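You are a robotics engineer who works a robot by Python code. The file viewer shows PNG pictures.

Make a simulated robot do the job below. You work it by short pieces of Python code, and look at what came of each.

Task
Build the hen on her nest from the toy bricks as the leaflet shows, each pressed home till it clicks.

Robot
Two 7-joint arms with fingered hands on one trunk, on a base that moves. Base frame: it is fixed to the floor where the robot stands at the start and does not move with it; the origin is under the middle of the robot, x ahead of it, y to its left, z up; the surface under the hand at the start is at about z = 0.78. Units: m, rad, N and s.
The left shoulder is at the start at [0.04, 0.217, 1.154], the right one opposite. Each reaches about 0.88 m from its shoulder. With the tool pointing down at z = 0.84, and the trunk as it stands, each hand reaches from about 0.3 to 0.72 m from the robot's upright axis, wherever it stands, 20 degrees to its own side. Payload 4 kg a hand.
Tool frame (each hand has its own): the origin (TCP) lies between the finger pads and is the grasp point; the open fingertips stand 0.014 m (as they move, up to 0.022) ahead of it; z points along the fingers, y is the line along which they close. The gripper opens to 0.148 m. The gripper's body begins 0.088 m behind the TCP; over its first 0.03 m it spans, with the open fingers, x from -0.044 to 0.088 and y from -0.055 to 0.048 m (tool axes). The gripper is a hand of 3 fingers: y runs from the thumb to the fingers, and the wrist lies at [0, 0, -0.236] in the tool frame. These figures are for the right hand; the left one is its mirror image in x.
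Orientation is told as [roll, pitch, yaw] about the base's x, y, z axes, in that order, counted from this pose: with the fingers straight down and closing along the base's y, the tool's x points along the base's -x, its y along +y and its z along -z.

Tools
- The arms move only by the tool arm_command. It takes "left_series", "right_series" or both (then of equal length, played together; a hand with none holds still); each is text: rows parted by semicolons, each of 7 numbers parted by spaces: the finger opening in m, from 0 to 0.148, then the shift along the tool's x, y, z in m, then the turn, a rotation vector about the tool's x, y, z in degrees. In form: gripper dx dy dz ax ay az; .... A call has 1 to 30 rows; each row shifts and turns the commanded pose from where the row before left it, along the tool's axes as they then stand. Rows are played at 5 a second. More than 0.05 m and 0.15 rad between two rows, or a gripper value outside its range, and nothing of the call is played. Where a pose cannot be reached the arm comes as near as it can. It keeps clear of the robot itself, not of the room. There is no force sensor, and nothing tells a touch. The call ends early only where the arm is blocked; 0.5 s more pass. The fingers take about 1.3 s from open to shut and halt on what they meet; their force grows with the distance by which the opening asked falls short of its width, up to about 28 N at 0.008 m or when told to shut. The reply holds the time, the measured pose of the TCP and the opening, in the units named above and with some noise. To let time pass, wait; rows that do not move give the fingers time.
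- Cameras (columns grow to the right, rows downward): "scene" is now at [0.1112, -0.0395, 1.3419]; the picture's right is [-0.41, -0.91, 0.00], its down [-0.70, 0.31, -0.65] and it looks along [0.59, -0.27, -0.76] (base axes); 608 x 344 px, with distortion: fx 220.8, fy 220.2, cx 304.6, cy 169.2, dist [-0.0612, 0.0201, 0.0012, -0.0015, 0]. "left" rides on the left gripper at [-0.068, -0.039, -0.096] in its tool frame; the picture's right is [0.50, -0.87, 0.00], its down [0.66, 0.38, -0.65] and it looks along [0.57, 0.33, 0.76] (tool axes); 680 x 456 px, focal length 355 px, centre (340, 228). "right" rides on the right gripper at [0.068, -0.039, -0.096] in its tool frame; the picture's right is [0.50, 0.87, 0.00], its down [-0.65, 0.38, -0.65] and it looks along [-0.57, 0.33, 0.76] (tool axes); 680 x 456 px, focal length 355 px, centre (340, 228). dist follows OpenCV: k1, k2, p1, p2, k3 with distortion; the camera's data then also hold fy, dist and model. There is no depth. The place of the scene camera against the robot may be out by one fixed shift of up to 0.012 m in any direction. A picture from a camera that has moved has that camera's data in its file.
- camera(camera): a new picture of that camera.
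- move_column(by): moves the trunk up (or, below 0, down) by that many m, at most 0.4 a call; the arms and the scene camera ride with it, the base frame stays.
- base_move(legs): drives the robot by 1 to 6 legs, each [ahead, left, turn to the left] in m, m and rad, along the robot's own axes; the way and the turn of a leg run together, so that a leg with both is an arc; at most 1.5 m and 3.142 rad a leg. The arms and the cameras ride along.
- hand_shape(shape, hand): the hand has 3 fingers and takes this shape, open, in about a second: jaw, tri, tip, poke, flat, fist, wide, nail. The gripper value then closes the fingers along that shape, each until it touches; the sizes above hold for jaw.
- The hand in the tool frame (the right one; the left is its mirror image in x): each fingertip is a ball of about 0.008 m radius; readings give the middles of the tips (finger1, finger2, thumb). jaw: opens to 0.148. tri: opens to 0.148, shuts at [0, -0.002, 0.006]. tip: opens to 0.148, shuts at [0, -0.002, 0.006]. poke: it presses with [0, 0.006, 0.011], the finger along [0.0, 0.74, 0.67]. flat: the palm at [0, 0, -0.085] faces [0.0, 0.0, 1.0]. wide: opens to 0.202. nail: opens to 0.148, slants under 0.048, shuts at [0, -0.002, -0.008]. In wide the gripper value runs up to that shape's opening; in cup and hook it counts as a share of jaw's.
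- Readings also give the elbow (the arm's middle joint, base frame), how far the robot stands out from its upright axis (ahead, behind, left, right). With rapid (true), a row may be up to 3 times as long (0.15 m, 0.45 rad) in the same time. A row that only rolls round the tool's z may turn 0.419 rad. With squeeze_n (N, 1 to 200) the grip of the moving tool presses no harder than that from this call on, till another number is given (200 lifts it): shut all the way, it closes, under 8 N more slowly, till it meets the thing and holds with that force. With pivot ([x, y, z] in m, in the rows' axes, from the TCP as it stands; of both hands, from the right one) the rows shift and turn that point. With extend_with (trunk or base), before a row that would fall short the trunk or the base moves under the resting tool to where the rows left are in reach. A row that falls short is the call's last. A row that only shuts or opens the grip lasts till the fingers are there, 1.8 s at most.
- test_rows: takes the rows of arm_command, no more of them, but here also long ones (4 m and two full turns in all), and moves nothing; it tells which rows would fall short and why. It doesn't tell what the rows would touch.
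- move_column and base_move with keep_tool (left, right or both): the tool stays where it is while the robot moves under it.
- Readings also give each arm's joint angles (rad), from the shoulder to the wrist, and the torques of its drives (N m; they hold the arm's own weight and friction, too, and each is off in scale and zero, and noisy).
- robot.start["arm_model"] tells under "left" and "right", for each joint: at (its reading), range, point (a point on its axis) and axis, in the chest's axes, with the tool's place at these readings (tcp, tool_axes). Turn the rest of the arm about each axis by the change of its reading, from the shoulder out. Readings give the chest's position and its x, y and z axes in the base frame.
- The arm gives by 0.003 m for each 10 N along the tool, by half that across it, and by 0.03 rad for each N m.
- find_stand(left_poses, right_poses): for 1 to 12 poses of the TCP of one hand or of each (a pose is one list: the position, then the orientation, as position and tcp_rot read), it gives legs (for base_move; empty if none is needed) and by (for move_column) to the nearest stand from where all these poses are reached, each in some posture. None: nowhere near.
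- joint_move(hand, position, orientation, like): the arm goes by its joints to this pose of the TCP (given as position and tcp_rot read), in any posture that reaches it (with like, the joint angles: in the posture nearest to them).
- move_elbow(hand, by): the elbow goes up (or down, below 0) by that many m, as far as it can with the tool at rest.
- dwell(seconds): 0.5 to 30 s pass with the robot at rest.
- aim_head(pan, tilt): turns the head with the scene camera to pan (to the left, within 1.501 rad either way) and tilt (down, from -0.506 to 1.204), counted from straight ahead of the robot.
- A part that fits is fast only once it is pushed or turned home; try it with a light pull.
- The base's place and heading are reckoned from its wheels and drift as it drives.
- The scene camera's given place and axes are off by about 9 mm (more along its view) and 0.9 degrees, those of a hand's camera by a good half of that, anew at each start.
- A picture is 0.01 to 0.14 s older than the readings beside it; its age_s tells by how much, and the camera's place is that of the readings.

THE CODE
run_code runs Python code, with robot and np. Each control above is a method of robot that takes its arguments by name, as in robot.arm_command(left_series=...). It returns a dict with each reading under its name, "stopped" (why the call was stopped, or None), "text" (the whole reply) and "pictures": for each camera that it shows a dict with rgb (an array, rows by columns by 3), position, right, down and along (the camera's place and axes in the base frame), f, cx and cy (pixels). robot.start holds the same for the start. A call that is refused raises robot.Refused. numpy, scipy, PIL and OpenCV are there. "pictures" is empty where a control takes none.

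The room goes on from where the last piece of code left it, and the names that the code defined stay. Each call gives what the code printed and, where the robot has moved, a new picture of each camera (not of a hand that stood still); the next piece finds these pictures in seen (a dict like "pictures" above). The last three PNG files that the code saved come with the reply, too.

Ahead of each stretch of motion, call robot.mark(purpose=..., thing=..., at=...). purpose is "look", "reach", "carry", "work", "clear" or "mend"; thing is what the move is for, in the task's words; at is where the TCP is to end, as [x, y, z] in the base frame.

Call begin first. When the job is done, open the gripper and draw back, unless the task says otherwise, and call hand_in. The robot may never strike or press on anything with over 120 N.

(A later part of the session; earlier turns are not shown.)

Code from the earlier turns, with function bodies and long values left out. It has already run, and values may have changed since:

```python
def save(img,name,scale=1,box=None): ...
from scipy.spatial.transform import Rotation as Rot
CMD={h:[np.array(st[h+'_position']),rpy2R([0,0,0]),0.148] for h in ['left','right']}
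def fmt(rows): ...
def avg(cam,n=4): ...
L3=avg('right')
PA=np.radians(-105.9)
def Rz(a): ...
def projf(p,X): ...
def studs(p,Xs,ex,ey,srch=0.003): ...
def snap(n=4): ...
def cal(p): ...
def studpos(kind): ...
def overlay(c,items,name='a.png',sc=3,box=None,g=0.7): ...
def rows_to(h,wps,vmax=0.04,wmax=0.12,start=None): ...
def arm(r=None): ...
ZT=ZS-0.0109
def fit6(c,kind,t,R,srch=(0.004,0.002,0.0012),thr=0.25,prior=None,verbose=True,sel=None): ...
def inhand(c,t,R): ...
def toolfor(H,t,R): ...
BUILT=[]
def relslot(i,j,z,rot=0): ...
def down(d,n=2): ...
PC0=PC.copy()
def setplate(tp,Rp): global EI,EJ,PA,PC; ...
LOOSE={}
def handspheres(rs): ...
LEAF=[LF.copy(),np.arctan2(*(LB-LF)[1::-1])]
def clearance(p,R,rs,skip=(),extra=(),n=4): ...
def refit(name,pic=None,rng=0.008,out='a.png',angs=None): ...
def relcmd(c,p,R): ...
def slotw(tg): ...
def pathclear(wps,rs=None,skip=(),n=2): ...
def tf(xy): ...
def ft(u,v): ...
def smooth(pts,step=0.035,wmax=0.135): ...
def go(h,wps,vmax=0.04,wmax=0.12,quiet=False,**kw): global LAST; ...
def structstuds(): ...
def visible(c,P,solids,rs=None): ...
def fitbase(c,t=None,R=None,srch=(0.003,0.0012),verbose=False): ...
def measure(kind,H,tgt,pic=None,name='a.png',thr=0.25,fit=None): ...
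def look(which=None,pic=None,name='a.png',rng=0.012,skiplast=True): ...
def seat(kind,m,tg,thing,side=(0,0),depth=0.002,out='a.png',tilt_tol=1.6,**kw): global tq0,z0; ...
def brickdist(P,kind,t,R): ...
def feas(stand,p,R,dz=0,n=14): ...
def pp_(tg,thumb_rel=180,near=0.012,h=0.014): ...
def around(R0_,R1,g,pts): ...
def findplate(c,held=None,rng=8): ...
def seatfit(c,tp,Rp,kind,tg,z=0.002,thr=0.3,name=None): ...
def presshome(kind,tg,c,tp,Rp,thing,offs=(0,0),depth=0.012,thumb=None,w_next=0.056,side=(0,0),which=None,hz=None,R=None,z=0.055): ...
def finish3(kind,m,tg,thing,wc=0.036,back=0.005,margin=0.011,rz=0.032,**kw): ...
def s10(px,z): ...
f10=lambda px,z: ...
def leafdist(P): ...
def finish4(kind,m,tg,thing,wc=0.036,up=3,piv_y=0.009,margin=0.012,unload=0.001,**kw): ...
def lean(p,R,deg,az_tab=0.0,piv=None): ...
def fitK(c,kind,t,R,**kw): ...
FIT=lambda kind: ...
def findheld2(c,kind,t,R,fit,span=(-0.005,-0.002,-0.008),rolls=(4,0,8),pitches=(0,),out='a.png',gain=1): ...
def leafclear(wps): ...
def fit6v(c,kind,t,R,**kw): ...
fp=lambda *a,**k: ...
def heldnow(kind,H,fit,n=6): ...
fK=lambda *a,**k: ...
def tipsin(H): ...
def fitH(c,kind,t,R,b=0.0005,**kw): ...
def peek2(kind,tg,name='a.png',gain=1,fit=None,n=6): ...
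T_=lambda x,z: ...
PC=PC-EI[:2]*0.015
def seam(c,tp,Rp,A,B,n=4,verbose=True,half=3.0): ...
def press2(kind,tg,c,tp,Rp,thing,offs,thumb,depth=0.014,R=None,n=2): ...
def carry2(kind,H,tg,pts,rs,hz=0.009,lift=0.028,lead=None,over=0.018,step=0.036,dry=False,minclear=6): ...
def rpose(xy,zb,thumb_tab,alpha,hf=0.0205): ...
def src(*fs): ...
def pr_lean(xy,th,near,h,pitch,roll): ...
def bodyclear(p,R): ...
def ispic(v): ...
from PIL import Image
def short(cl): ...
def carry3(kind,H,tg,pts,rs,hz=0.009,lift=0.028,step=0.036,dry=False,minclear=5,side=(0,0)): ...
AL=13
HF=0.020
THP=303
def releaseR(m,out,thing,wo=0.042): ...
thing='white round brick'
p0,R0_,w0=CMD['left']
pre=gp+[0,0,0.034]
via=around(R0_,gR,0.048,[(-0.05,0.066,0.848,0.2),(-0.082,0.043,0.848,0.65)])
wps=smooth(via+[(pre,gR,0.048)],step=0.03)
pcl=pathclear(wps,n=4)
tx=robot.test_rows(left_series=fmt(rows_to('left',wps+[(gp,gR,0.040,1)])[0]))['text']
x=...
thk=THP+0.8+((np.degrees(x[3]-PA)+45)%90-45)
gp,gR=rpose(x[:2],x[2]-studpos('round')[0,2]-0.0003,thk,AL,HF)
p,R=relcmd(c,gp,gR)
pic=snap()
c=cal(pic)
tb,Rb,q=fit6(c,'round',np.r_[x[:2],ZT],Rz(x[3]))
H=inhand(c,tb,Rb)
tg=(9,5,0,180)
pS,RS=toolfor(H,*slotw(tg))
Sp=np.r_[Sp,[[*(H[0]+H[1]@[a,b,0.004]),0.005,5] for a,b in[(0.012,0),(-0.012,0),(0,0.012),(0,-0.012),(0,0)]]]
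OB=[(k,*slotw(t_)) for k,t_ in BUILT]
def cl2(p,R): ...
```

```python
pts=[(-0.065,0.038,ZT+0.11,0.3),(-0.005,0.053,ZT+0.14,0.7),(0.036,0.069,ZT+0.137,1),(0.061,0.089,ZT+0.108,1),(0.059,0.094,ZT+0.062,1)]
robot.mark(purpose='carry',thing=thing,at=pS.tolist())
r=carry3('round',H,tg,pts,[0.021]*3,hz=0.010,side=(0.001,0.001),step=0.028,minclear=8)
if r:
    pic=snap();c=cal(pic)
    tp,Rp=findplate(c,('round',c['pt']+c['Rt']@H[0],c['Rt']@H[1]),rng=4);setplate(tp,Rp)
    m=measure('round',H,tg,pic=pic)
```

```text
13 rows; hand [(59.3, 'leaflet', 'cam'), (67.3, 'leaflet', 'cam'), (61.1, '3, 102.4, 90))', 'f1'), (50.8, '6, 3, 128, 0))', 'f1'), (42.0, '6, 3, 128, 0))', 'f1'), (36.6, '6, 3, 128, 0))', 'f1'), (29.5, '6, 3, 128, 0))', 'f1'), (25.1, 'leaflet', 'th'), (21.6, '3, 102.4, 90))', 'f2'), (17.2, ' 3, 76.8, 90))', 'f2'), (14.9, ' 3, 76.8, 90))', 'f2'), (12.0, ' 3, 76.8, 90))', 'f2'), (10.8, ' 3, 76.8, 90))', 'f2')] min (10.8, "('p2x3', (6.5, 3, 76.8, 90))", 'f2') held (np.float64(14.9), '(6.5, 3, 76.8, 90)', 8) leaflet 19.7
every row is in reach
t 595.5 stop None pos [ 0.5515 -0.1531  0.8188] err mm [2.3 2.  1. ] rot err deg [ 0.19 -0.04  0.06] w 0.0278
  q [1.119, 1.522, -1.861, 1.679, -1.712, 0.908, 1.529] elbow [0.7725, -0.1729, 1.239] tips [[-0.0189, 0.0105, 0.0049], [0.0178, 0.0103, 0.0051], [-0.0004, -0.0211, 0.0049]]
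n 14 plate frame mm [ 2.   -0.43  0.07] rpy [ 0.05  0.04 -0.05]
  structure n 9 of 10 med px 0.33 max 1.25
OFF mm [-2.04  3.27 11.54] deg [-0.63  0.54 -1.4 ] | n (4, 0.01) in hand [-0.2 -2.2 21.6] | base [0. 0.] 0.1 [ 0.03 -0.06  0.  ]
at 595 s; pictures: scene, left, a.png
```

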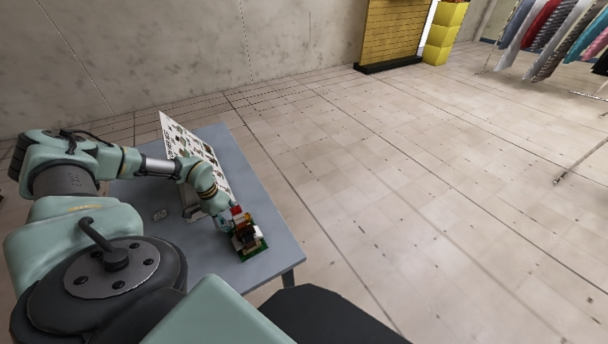

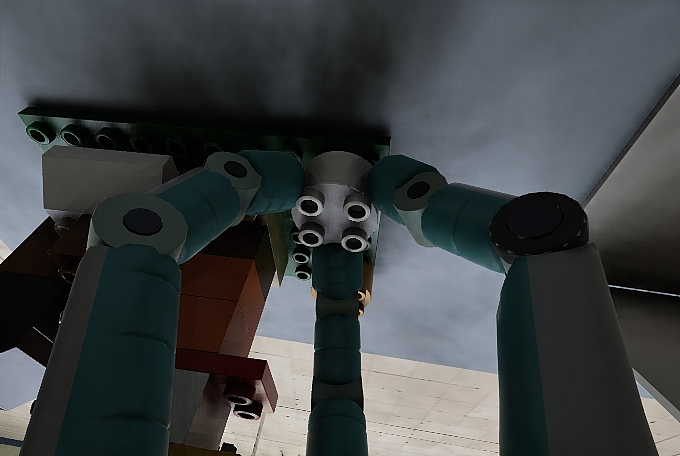

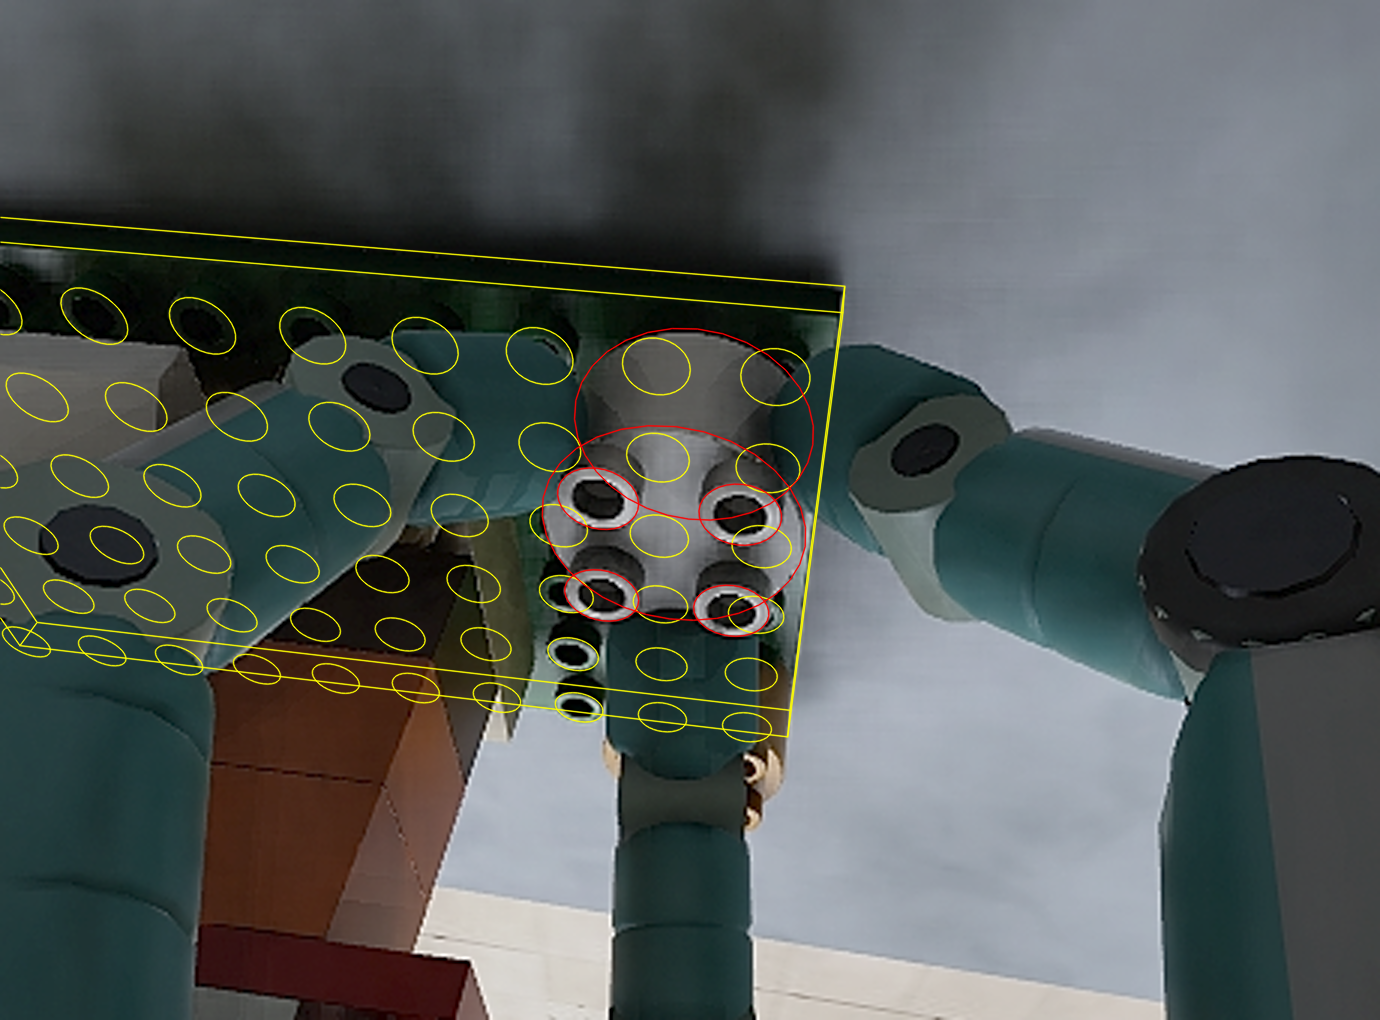

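```python
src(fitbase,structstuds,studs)
pic=snap(10);m=measure('round',m['H'],tg,pic=pic,name=None);c=m['c'];tp,Rp=m['tp'],m['Rp']
S_,parts=structstuds();P=S_@Rp.T+tp
o=studs(c,P,Rp[:,0],Rp[:,1],0.0012);uv=projf(c,P)
for k in np.where(o[:,2]>0.2)[0]: print((S_[k]*1000).round(1),o[k].round(2),(o[k,:2]-uv[k]).round(2))
cc=dict(c);cc['rgb']=np.clip(255*(np.asarray(c['rgb'],float)/255)**0.5,0,255)
overlay(cc,[('base',tp,Rp,(255,255,0))],'a.png',sc=3,box=(0,80,460,340))
```

```text
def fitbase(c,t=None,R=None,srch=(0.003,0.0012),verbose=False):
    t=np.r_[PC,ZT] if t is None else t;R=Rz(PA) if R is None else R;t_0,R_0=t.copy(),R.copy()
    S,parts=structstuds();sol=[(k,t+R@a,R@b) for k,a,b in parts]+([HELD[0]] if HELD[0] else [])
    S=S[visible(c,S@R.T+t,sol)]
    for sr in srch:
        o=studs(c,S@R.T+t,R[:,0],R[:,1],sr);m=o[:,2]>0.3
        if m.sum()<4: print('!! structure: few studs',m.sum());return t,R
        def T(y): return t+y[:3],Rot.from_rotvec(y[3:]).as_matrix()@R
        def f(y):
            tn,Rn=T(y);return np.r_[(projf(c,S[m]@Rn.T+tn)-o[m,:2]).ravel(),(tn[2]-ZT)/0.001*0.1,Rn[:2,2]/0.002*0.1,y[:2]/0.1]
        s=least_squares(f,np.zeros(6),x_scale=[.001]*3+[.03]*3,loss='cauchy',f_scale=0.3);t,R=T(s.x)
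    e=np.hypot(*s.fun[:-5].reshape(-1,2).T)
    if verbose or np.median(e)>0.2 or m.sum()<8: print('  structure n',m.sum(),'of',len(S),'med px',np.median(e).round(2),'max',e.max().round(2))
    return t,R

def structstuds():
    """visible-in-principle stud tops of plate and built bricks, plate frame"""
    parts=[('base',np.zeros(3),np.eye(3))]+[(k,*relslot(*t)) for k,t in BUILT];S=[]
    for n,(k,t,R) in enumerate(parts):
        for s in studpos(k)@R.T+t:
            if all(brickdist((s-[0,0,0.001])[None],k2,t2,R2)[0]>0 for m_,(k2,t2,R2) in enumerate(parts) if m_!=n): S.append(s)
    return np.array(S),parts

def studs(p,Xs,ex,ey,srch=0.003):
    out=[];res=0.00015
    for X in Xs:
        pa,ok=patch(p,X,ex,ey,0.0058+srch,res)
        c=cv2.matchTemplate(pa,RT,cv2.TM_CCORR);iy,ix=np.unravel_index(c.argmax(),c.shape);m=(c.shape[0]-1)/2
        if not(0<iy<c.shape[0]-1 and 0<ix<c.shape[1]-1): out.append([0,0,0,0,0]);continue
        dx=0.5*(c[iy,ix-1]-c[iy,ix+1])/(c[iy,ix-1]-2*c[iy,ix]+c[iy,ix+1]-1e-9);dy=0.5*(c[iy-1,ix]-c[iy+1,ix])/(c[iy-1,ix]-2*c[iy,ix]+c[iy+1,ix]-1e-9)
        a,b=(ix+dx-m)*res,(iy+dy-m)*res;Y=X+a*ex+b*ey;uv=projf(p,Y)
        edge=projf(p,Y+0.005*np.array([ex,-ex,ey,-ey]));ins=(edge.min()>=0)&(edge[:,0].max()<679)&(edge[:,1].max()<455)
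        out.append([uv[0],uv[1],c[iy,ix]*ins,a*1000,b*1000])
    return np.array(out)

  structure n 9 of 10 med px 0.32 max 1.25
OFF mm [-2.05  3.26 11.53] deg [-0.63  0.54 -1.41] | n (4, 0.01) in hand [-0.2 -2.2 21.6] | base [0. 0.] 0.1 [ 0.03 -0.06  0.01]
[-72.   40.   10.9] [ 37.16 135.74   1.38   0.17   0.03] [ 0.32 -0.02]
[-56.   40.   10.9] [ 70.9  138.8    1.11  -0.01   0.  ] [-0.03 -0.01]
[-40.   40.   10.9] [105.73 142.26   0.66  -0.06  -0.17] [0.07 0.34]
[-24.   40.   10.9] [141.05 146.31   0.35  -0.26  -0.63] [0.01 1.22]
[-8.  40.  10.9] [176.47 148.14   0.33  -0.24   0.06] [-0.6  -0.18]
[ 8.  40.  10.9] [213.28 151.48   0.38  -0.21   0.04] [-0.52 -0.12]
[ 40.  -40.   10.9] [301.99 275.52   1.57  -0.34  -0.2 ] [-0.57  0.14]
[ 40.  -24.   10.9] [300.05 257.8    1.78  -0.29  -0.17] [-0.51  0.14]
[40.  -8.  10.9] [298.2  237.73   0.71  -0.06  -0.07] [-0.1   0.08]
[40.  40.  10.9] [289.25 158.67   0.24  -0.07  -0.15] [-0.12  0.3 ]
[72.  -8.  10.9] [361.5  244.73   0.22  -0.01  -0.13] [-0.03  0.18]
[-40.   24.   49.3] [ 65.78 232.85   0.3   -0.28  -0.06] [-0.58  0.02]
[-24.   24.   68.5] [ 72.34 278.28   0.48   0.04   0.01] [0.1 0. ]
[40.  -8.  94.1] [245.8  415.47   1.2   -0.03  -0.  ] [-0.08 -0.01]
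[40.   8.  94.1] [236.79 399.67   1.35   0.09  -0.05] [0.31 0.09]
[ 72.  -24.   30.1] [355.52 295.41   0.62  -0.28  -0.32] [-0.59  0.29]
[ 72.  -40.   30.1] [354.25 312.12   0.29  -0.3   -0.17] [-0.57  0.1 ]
at 595 s; pictures: a.png
```

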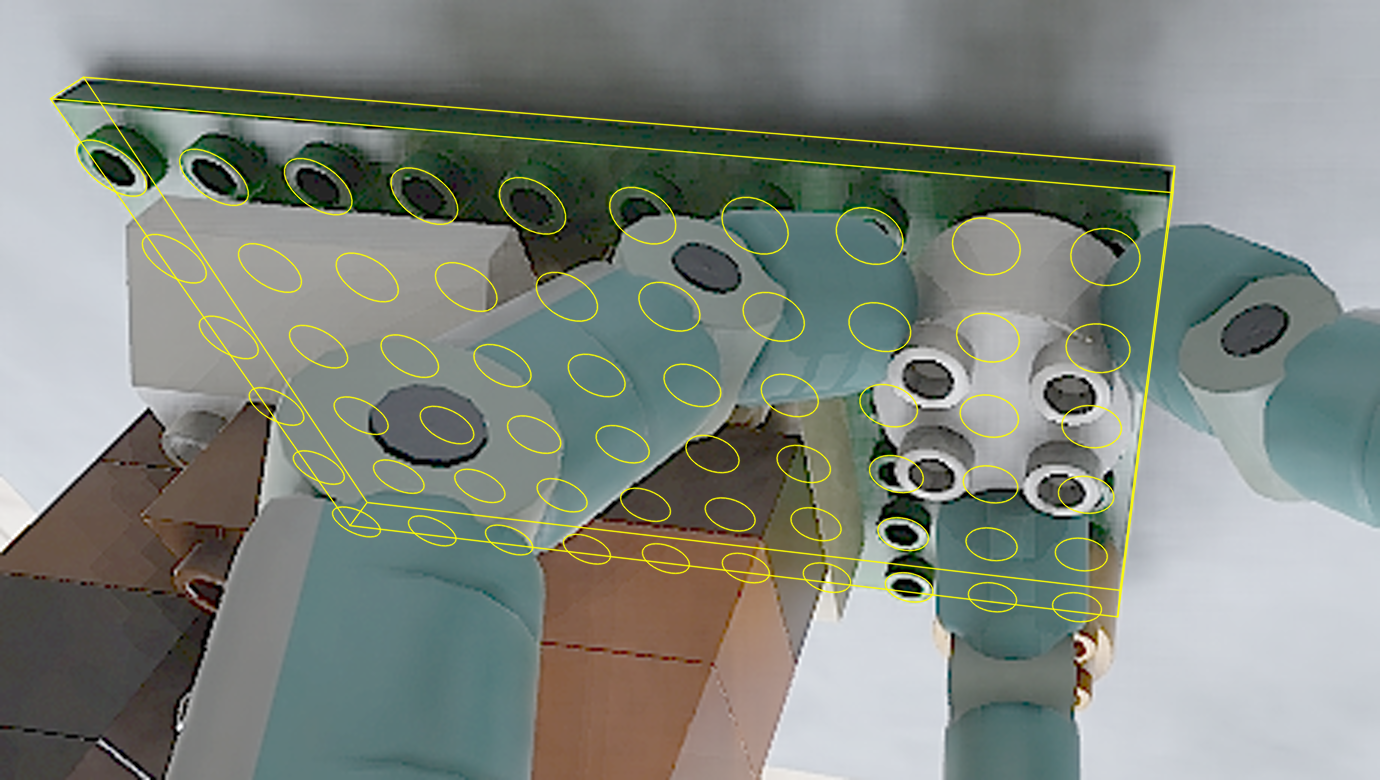

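```python
m,ok=seat('round',m,tg,thing,depth=0.001)
print(ok,m['e'],m['er']);tipsin(m['H'])
```

```text
structure n 10 of 11 med px 0.38 max 0.58
OFF mm [0.44 0.23 5.03] deg [-0.07 -0.12  0.43] | n (4, 0.04) in hand [-0.1 -2.  21.8] | base [-0.9  0.6] 1.6 [ 0.16 -0.03  0.01]
  F [-0.8 -0.4 -2.2]
  structure n 10 of 10 med px 0.24 max 0.7
OFF mm [-0.21  0.19  3.54] deg [ 0.03 -0.04  0.2 ] | n (4, 0.02) in hand [-0.3 -2.  21.5] | base [ 0.  -0.1] 0.7 [ 0.16  0.03 -0.21]
t 597.6 stop None pos [ 0.5479 -0.1562  0.8101] err mm [ 2.7 -0.8  4.2] rot err deg [-0.    0.17  0.31] w 0.0281
  F [-1.2  1.8 -7.5] [ 3.98  4.86  3.3   0.78 -0.1  -0.3  -0.12] [[-0.0189, 0.0105, 0.0049], [0.0178, 0.0103, 0.0051], [-0.0004, -0.0211, 0.0049]]
  structure n 10 of 13 med px 0.24 max 0.83
OFF mm [-0.25  0.53  3.34] deg [ 0.02 -0.18  0.16] | n (4, 0.03) in hand [-0.6 -2.  20.9] | base [-0.2 -0.3] 0.3 [ 0.23  0.11 -0.11]
True [-0.2464  0.5308  3.3352] [ 0.0246 -0.1753  0.1565]
tips in brick frame [[18.3, -10.4, 17.5], [-1.6, 20.5, 17.7], [-18.0, -11.5, 12.8]]
at 598 s; pictures: scene, left, a.png
```

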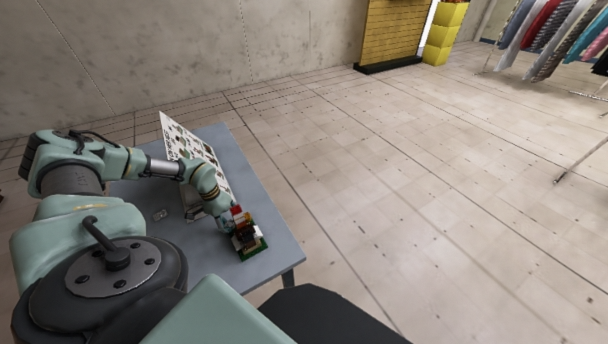

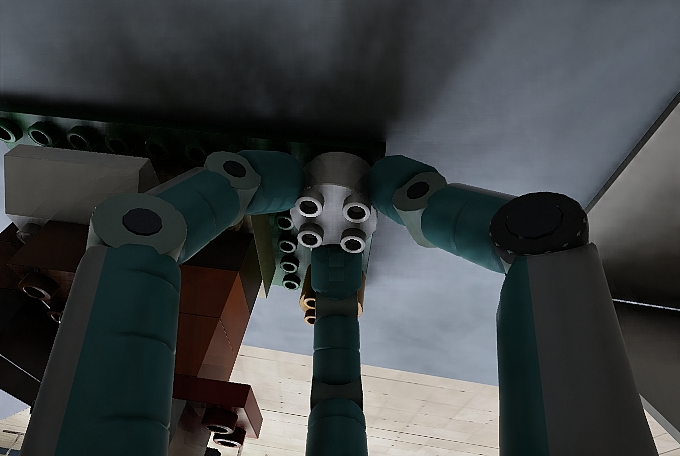

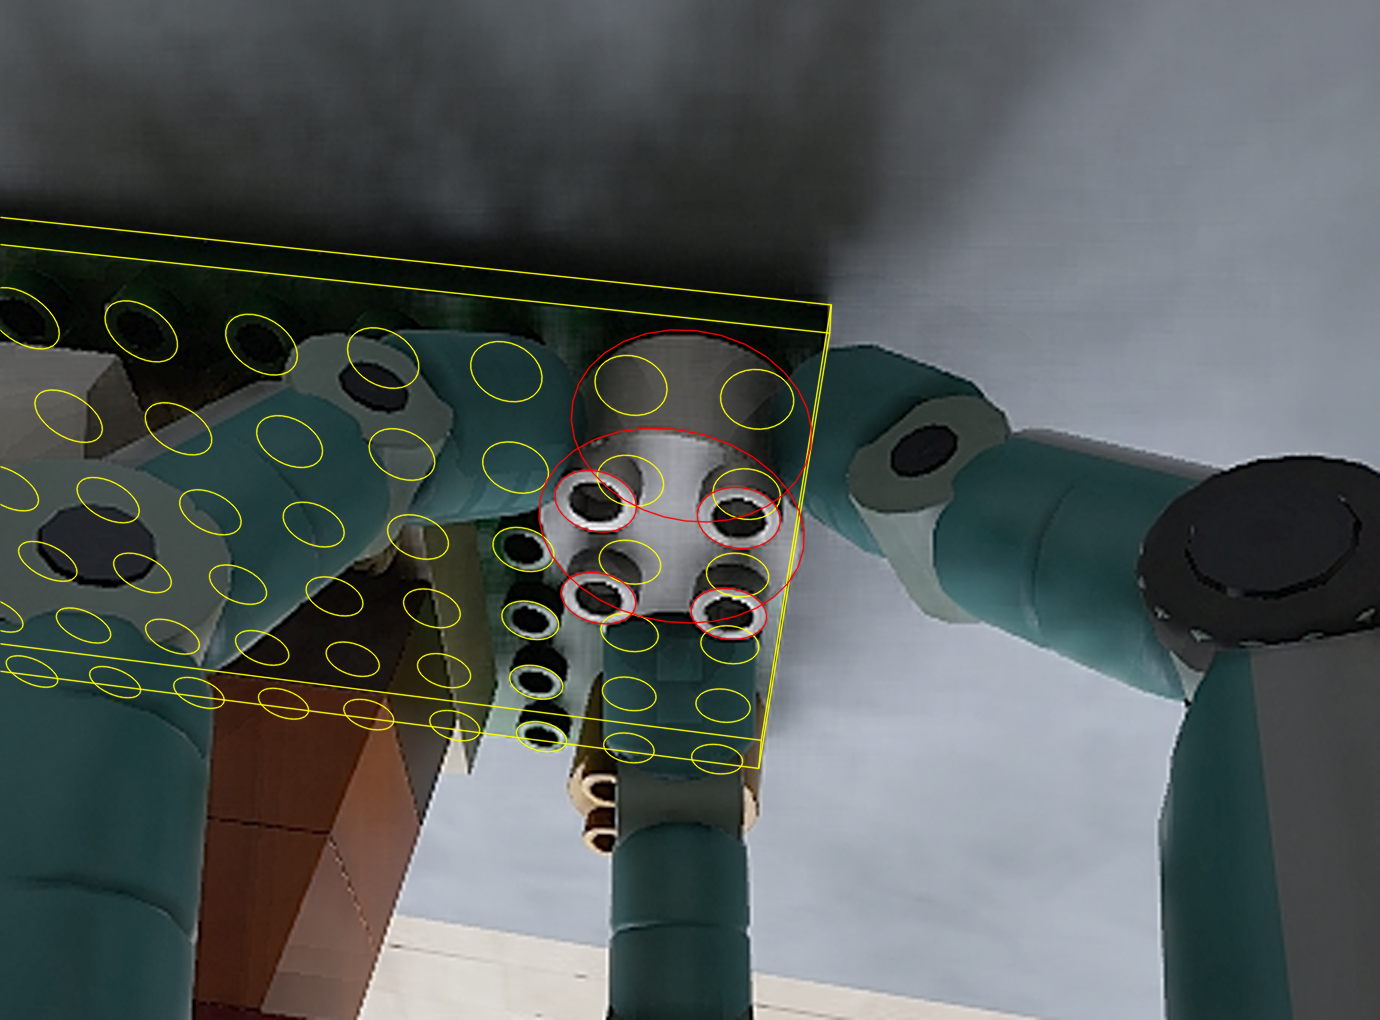

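```python
robot.mark(purpose='work',thing=thing,at=(m['c']['pt']-[0,0,0.003]).tolist())
down(0.0105,4)
m=measure('round',m['H'],tg);tipsin(m['H'])
```

```text
t 598.7 stop None pos [ 0.5478 -0.1565  0.806 ] err mm [ 2.6 -1.1  9.6] rot err deg [-0.19  0.35  0.43] w 0.0301
  F [ -3.2   1.2 -21.1] [ 1.63  2.39  0.84  0.2  -0.23 -0.55 -0.03] [[-0.0193, 0.0111, 0.0053], [0.0174, 0.0108, 0.0059], [-0.0002, -0.0194, 0.0052]]
  structure n 11 of 13 med px 0.22 max 0.74
OFF mm [-0.18 -0.11 -0.16] deg [-0.38  0.14  0.22] | n (4, 0.02) in hand [-0.3 -1.2 20.1] | base [ 0.5 -0.1] 0.1 [ 0.03 -0.17 -0.12]
tips in brick frame [[18.7, -10.8, 16.2], [-1.2, 20.0, 16.0], [-17.0, -10.9, 12.0]]
at 599 s; pictures: scene, left, a.png
```

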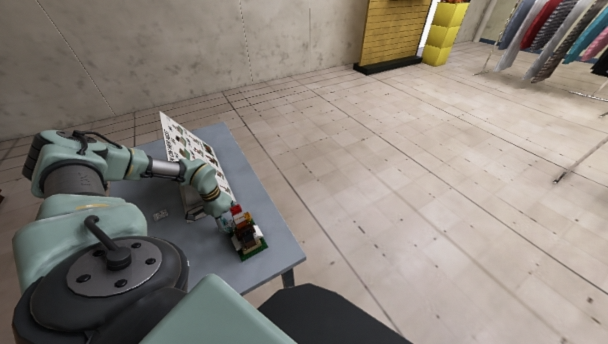

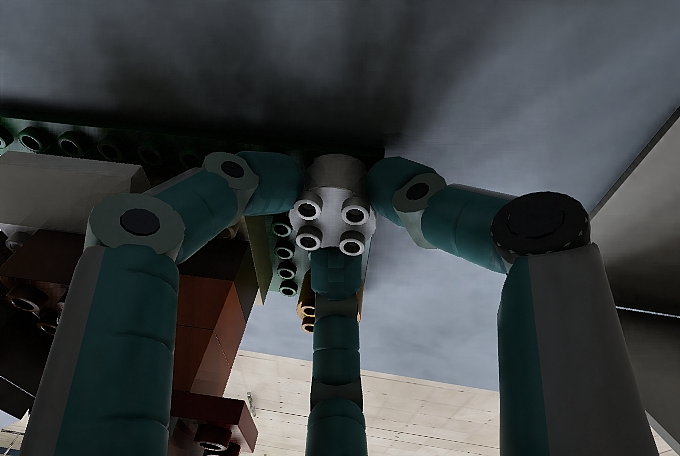

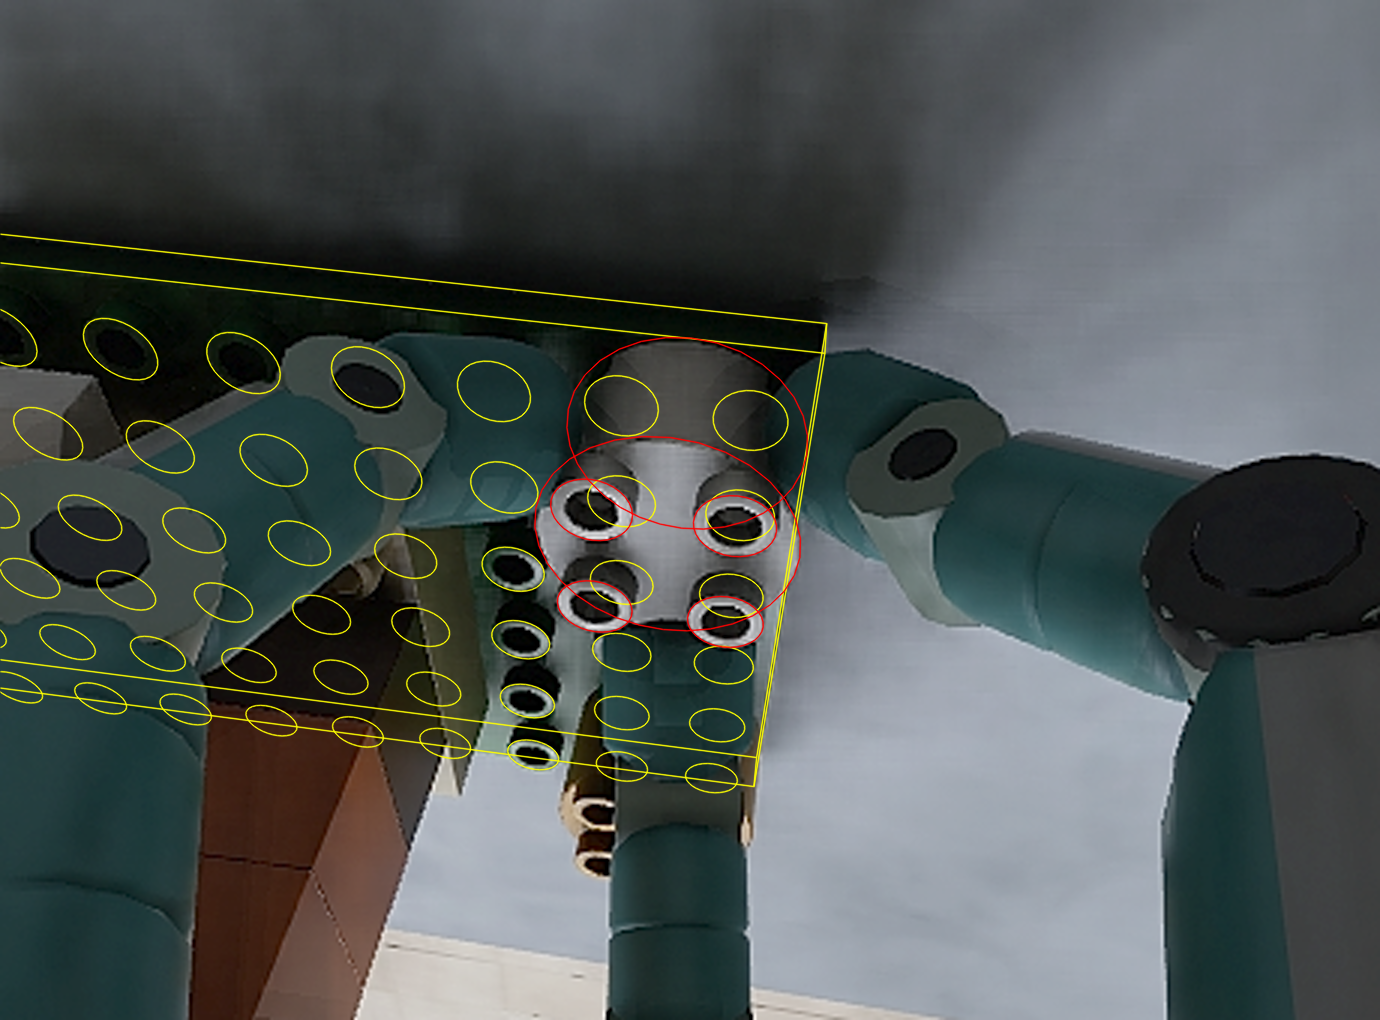

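```python
setplate(m['tp'],m['Rp']);BUILT.append(('round',tg))
releaseR(m,(0.003,0.003),thing)
pic=snap(8);c,tp,Rp,o=look([19,18],pic=pic);seatfit(c,tp,Rp,'round',tg,z=0.0003);seatfit(c,tp,Rp,'round',BUILT[18][1],z=0.0003)
VW=(c,tp,Rp)
cc=dict(c);cc['rgb']=np.clip(255*(np.asarray(c['rgb'],float)/255)**0.55,0,255).astype(np.uint8);save(cc['rgb'],'b.png',2.2)
```

```text
[[(2.1, "ound', (9, 5, 0, 180))", 'th'), (4.8, "ound', (9, 1, 0, 180))", 'f2')], [(2.3, "ound', (9, 5, 0, 180))", 'f1'), (5.3, "('2x4', (6, 3, 0, 0))", 'f1')], [(4.2, "ound', (9, 5, 0, 180))", 'th'), (11.1, "('2x4', (6, 3, 0, 0))", 'f1')], [(12.5, "', (6.5, 3, 76.8, 90))", 'f2'), (13.7, ', (6.5, 3, 102.4, 90))', 'f2')]]
t 601.1 stop None pos [ 0.5495 -0.1585  0.838 ] err mm [2.1 0.6 0.8] rot err deg [-0.09  0.08  0.32] w 0.046
  q [1.134, 1.553, -1.815, 1.71, -1.765, 0.983, 1.562] elbow [0.7826, -0.1726, 1.2461] tips [[-0.027, 0.0154, 0.0053], [0.0261, 0.0159, 0.0054], [0.0003, -0.0316, 0.0056]]
structure n 19 plate frame mm [-0.09 -0.68  1.31] rpy [-0.14  0.33  0.01]
  round (9, 5, 0, 180) n 4 px 0.06 off [0.09 0.25 0.33] deg [ 0.22 -0.57  0.42]
few studs [0.   0.   0.45 0.13]
  seatfit round (9, 5, 0, 180) n 4 z 0.1 tilt [ 0.1 -0.4] px [0.17 0.24 0.16 0.1 ]
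  seatfit round (9, 1, 0, 180) n 0 z 0.3 tilt [0. 0.] px []
at 601 s; pictures: scene, left, a.png, b.png
```

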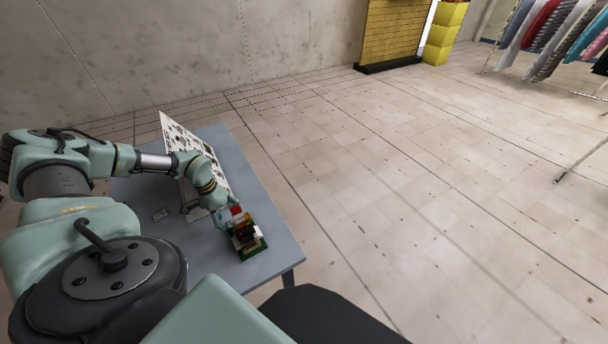

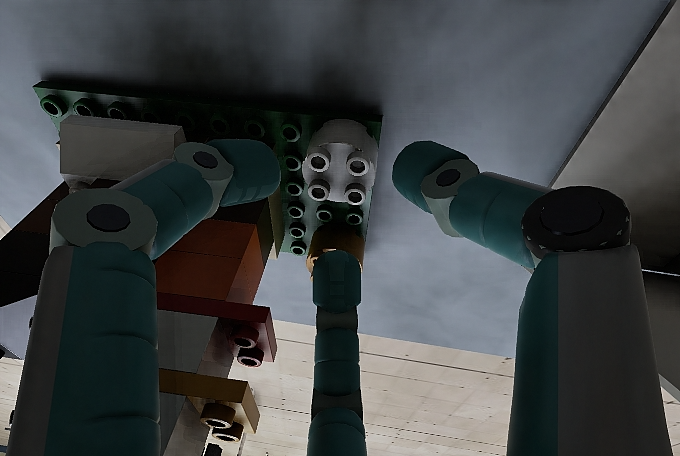

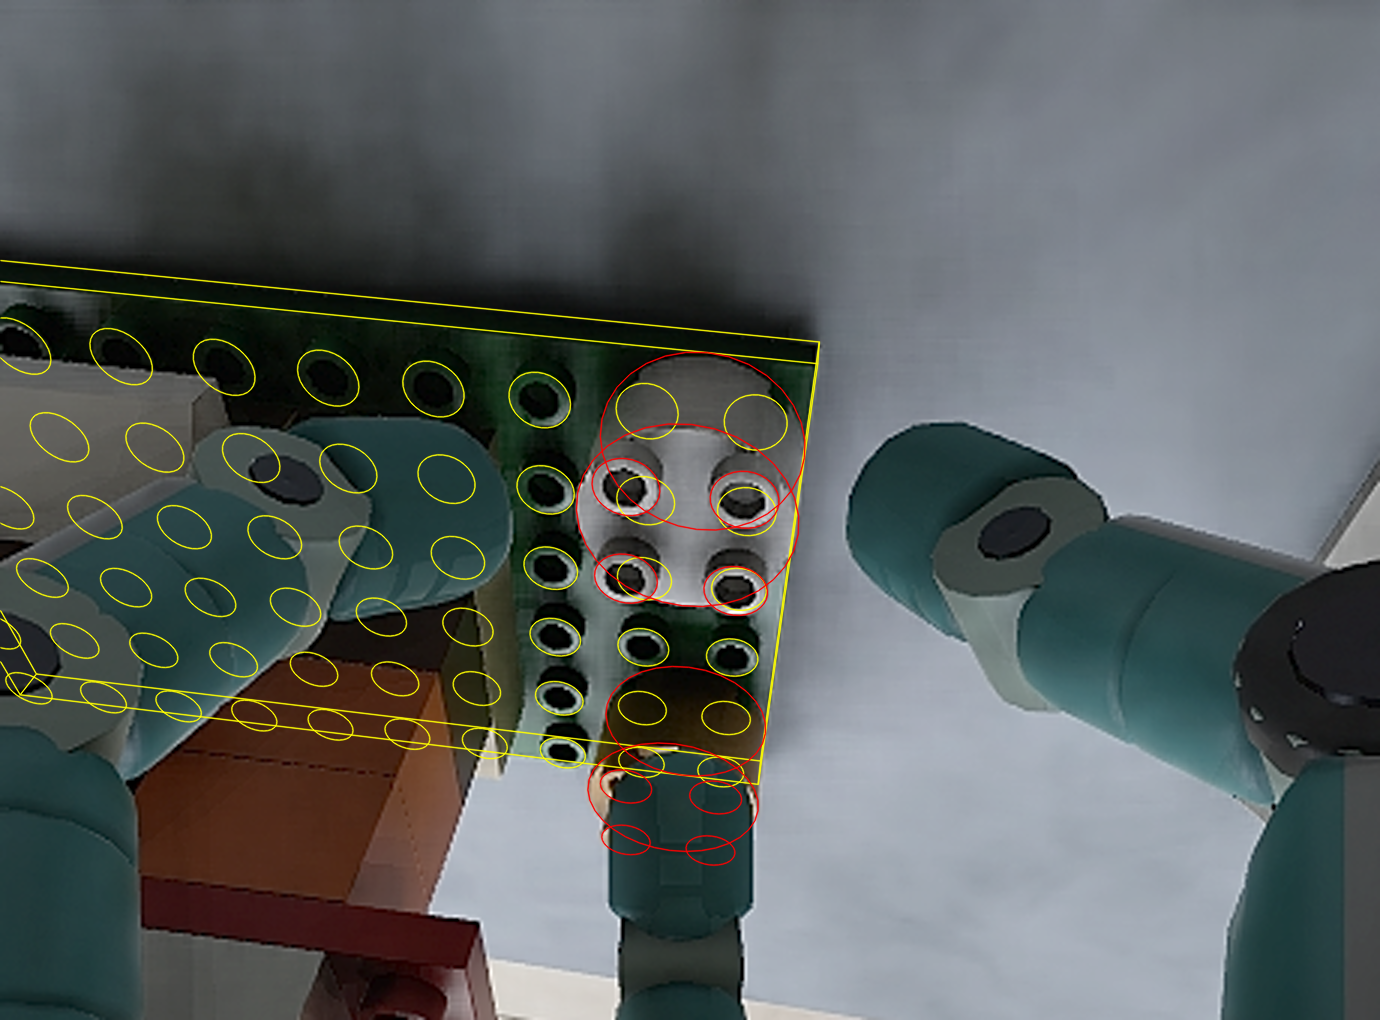

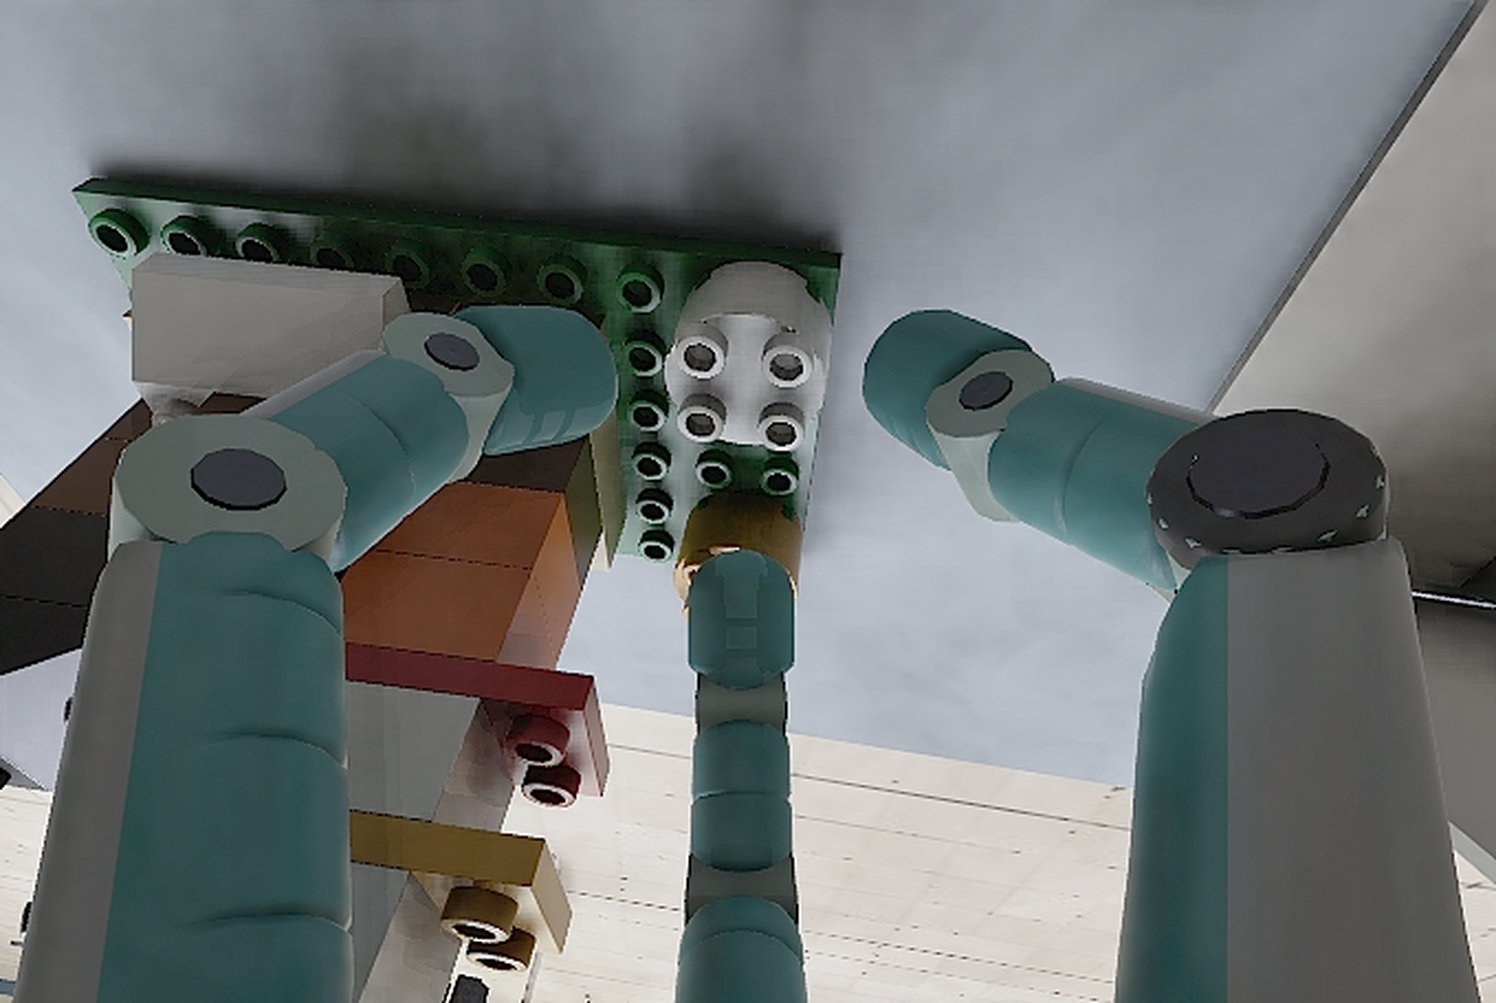

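```python
p0,R0_,w0=CMD['left']
hen=np.r_[PC,ZT+0.07]
cam_t=c['Rt'].T@(c['position']-c['pt']);al_t=c['Rt'].T@c['along']
for thumb,le,d in[(315,10,0.30),(320,10,0.32),(325,12,0.33),(330,10,0.34)]:
    R=rpose([0,0],0,thumb,le)[1]
    p=hen-d*(R@al_t)-R@cam_t
    print(thumb,le,d,np.round(tf(p[:2]),3),round(p[2]-ZT,3),'look dir',(Rz(-LEAF[1])@R@al_t).round(2),short(clearance(p,R,[0.07]*3,n=5)))
```

```text
315 10 0.3 [0.14  0.178] 0.189 look dir [-0.72 -0.09 -0.69] [(46.8, "s2x2', (6, 3, 128, 0))", 'f2'), (59.6, "', (6, 3, 108.8, -90))", 'f2'), (74.8, ', (6.5, 3, 102.4, 90))', 'f2')]
320 10 0.32 [0.152 0.192] 0.203 look dir [-0.71 -0.15 -0.69] [(66.8, "s2x2', (6, 3, 128, 0))", 'f2'), (80.1, "', (6, 3, 108.8, -90))", 'f2'), (94.9, ', (6.5, 3, 102.4, 90))', 'f2')]
325 12 0.33 [0.16  0.204] 0.207 look dir [-0.71 -0.2  -0.68] [(78.1, "s2x2', (6, 3, 128, 0))", 'f2'), (91.3, "', (6, 3, 108.8, -90))", 'f2'), (105.5, ', (6.5, 3, 102.4, 90))', 'f2')]
330 10 0.34 [0.158 0.221] 0.217 look dir [-0.67 -0.27 -0.69] [(87.1, "s2x2', (6, 3, 128, 0))", 'f2'), (100.8, "', (6, 3, 108.8, -90))", 'f2'), (115.7, ', (6.5, 3, 102.4, 90))', 'f2')]
at 601 s; pictures: none, as the robot has not moved
```

```python
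R=rpose([0,0],0,320,12)[1];pe=np.r_[ft(0.175,0.19),ZT+0.205]
via=around(R0_,R,0.046,[(0.068,0.097,ZT+0.085,0.0),(0.105,0.12,ZT+0.125,0.3)])
via[1]=(via[1][0],via[1][1],0.06)
wps=smooth(via+[(pe,R,0.13)],step=0.03)
pcl=pathclear(wps,n=4);lc=[bodyclear(w[0],w[1]) for w in wps];print(len(wps),pcl,lc)
tx=robot.test_rows(left_series=fmt(rows_to('left',wps)[0]))['text'];print(tx)
if tx.startswith('every') and pcl[0][0]>9:
    robot.mark(purpose='clear',thing='hen on her nest',at=pe.tolist())
    r=go('left',wps);arm()
    pic=snap(10);c=cal(pic);tp,Rp=findplate(c,rng=4);setplate(tp,Rp)
    g=np.clip(255*(np.asarray(c['rgb'],float)/255)**0.65,0,255).astype(np.uint8)
    uv=projf(c,hen);u0,v0=int(uv[0]),int(uv[1]);save(g,'a.png',5,(u0-130,v0-110,u0+130,v0+120))
```

```text
8 [(7.1, "('p2x3', (6.5, 3, 102.4, 90))", 'f2', 1), (10.9, "('p2x3', (6.5, 3, 76.8, 90))", 'f2', 0), (11.8, "('p2x3', (6.5, 3, 102.4, 90))", 'f2', 0), (14.0, "('p2x3', (6.5, 3, 76.8, 90))", 'f2', 1)] [np.float64(37.2), np.float64(43.2), np.float64(54.6), np.float64(67.0), np.float64(81.2), np.float64(100.1), np.float64(123.1), np.float64(148.7)]
every row is in reach
left fingertips at the last pose, as now bent (base frame): [[0.709, -0.074, 0.982], [0.665, -0.104, 0.982], [0.711, -0.127, 0.972]]
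at 601 s; pictures: scene
```

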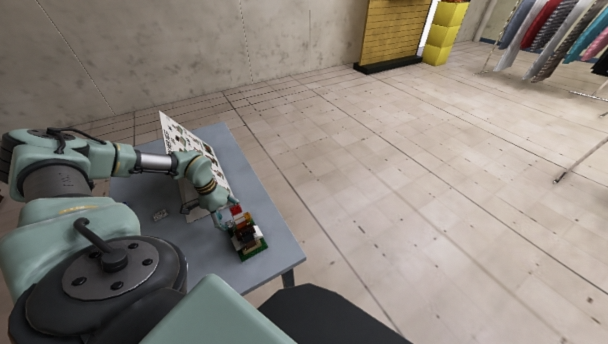

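```python
via=around(R0_,R,0.046,[(0.074,0.090,ZT+0.082,0.1),(0.118,0.108,ZT+0.118,0.4)])
via[1]=(via[1][0],via[1][1],0.055)
wps=smooth(via+[(pe,R,0.13)],step=0.03)
pcl=pathclear(wps,n=4);lc=[bodyclear(w[0],w[1]) for w in wps];print(len(wps),pcl,lc)
tx=robot.test_rows(left_series=fmt(rows_to('left',wps)[0]))['text'];print(tx)
if tx.startswith('every') and pcl[0][0]>11 and min(lc)>20:
    robot.mark(purpose='clear',thing='hen on her nest',at=pe.tolist())
    r=go('left',wps);arm()
    pic=snap(10);c=cal(pic);tp,Rp=findplate(c,rng=4);setplate(tp,Rp)
    g=np.clip(255*(np.asarray(c['rgb'],float)/255)**0.65,0,255).astype(np.uint8)
    uv=projf(c,hen);u0,v0=int(uv[0]),int(uv[1]);save(g,'a.png',5,(u0-130,v0-110,u0+130,v0+120))
```

```text
8 [(18.9, "('p2x3', (6.5, 3, 102.4, 90))", 'f2', 1), (19.0, "('p2x3', (6.5, 3, 76.8, 90))", 'f2', 0), (20.2, "('p2x3', (6.5, 3, 102.4, 90))", 'f2', 0), (24.5, "('p2x3', (6.5, 3, 76.8, 90))", 'f2', 1)] [np.float64(28.9), np.float64(34.2), np.float64(43.8), np.float64(54.6), np.float64(69.9), np.float64(92.1), np.float64(119.1), np.float64(148.7)]
every row is in reach
left fingertips at the last pose, as now bent (base frame): [[0.709, -0.074, 0.982], [0.665, -0.104, 0.982], [0.711, -0.127, 0.972]]
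t 603.3 stop None pos [ 0.6954 -0.103   0.9848] err mm [ 2.  -0.8  0.2] rot err deg [ 0.03  0.43 -0.26] w 0.1278
  q [1.154, 2.18, -1.623, 2.253, -1.749, 1.189, 1.655] elbow [0.9721, -0.093, 1.3405] tips [[-0.0626, 0.0358, 0.0061], [0.0628, 0.0366, 0.0058], [0.0001, -0.0737, 0.0066]]
n 40 plate frame mm [0.36 0.36 0.22] rpy [-0.05  0.12  0.06]
at 603 s; pictures: scene, left, a.png
```

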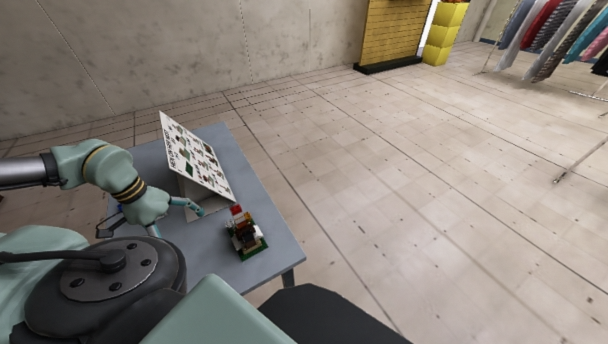

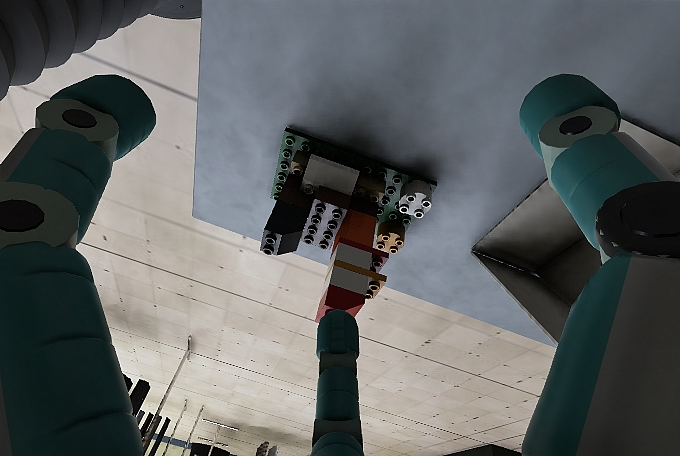

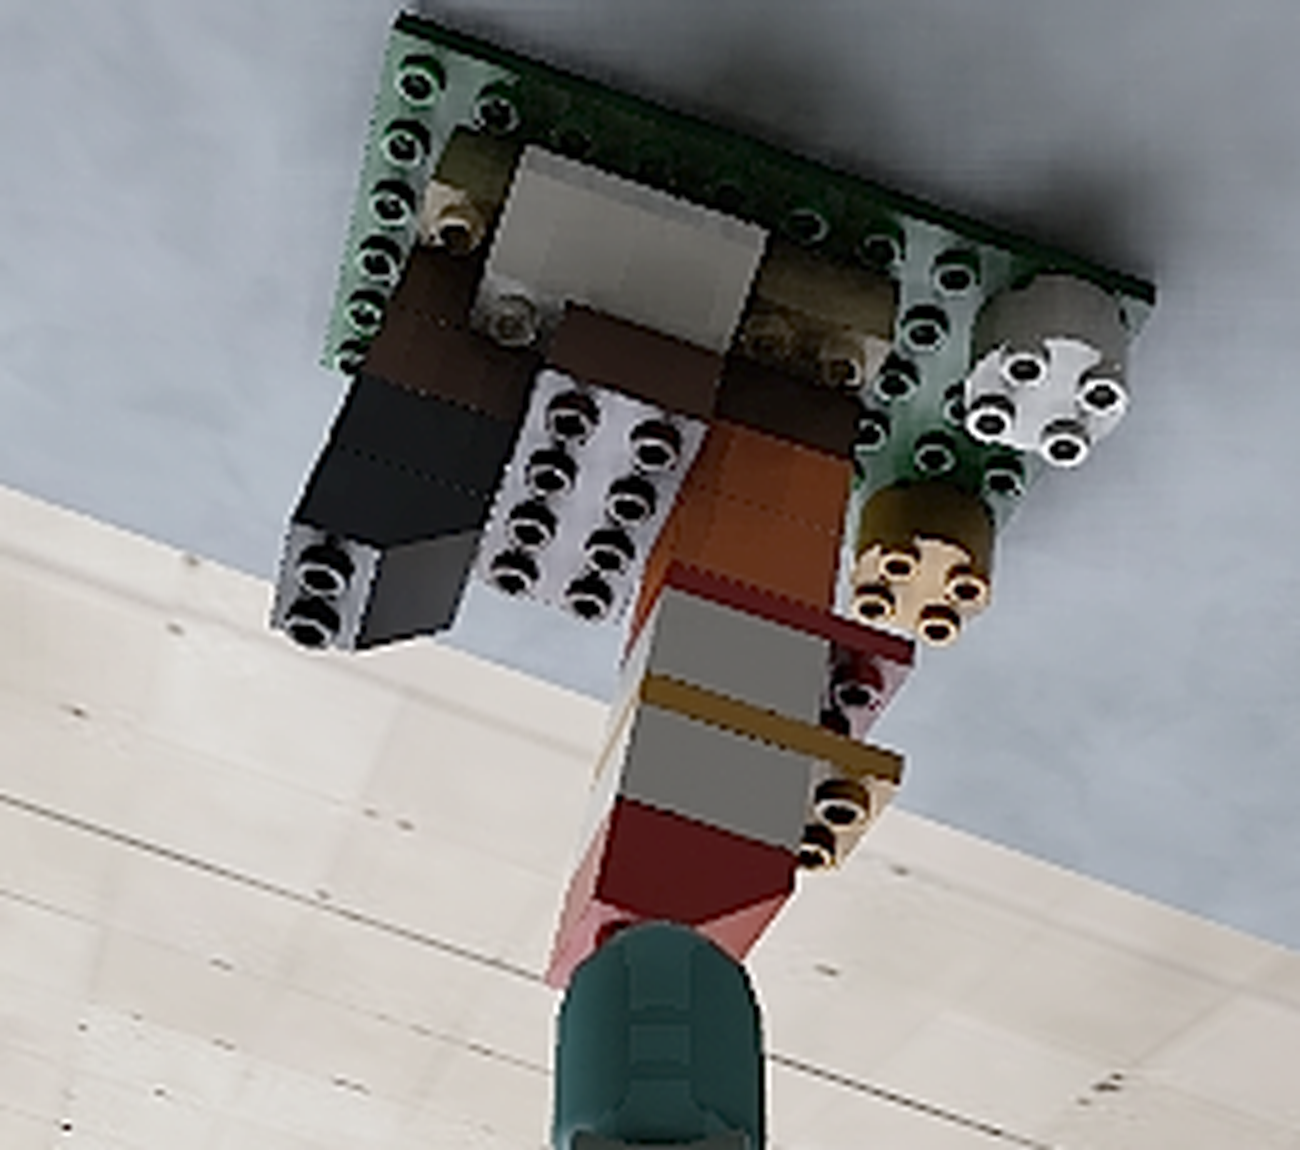

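```python
sol=[(k,tp+Rp@relslot(*t_)[0],Rp@relslot(*t_)[1]) for k,t_ in BUILT]
for n,(k,t_) in enumerate(BUILT):
    ts,Rs=relslot(*t_);P=(studpos(k)@Rs.T+ts)@Rp.T+tp
    vis=visible(c,P,[s for i,s in enumerate(sol) if i!=n])
    o=studs(c,P,Rp[:,0],Rp[:,1],0.002);dz=[]
    for X,oo,v in zip(P,o,vis):
        if v and oo[2]>0.3:
            uv=projf(c,np.array([X,X+Rp[:,2]*0.001]));d=uv[1]-uv[0];dz.append(round(float((oo[:2]-uv[0])@d/(d@d)),2))
    if dz: print(n,k,t_,dz)
print('plate from start mm',((PC-PC0)*1000).round(1),np.linalg.norm(PC-PC0).round(4))
Image.fromarray(np.asarray(L3['rgb']).astype(np.uint8)).crop((175,20,560,200)).rotate(180).resize((1540,720),Image.LANCZOS).save('a.png')
Image.fromarray(g).crop((u0-130,v0-110,u0+130,v0+120)).transpose(Image.ROTATE_180).resize((1040,920),Image.LANCZOS).save('b.png')
Sn=avg('scene',4);save(Sn['rgb'],'c.png',4,(90,90,330,310))
```

```text
0 2x4 (6, 3, 0, 0) [-0.46]
2 2x4 (2, 3, 0, 180) [-0.01]
6 s2x3 (3.5, 5, 19.2, 90) [-0.03]
8 2x4 (4, 3, 38.4, 180) [0.04, 0.06, -0.09, 0.11, -0.07, -0.19, 0.11, 0.11]
12 p2x3 (6.5, 3, 76.8, 90) [0.1]
13 s2x2 (2, 3, 76.8, 0) [0.15, -0.12]
15 p2x3 (6.5, 3, 102.4, 90) [0.15]
18 round (9, 1, 0, 180) [0.15, 0.04, -0.03, -0.02]
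19 round (9, 5, 0, 180) [-0.21, -0.07, -0.01, 0.06]
plate from start mm [ 6.9 15.7] 0.0171
at 603 s; pictures: a.png, b.png, c.png
```

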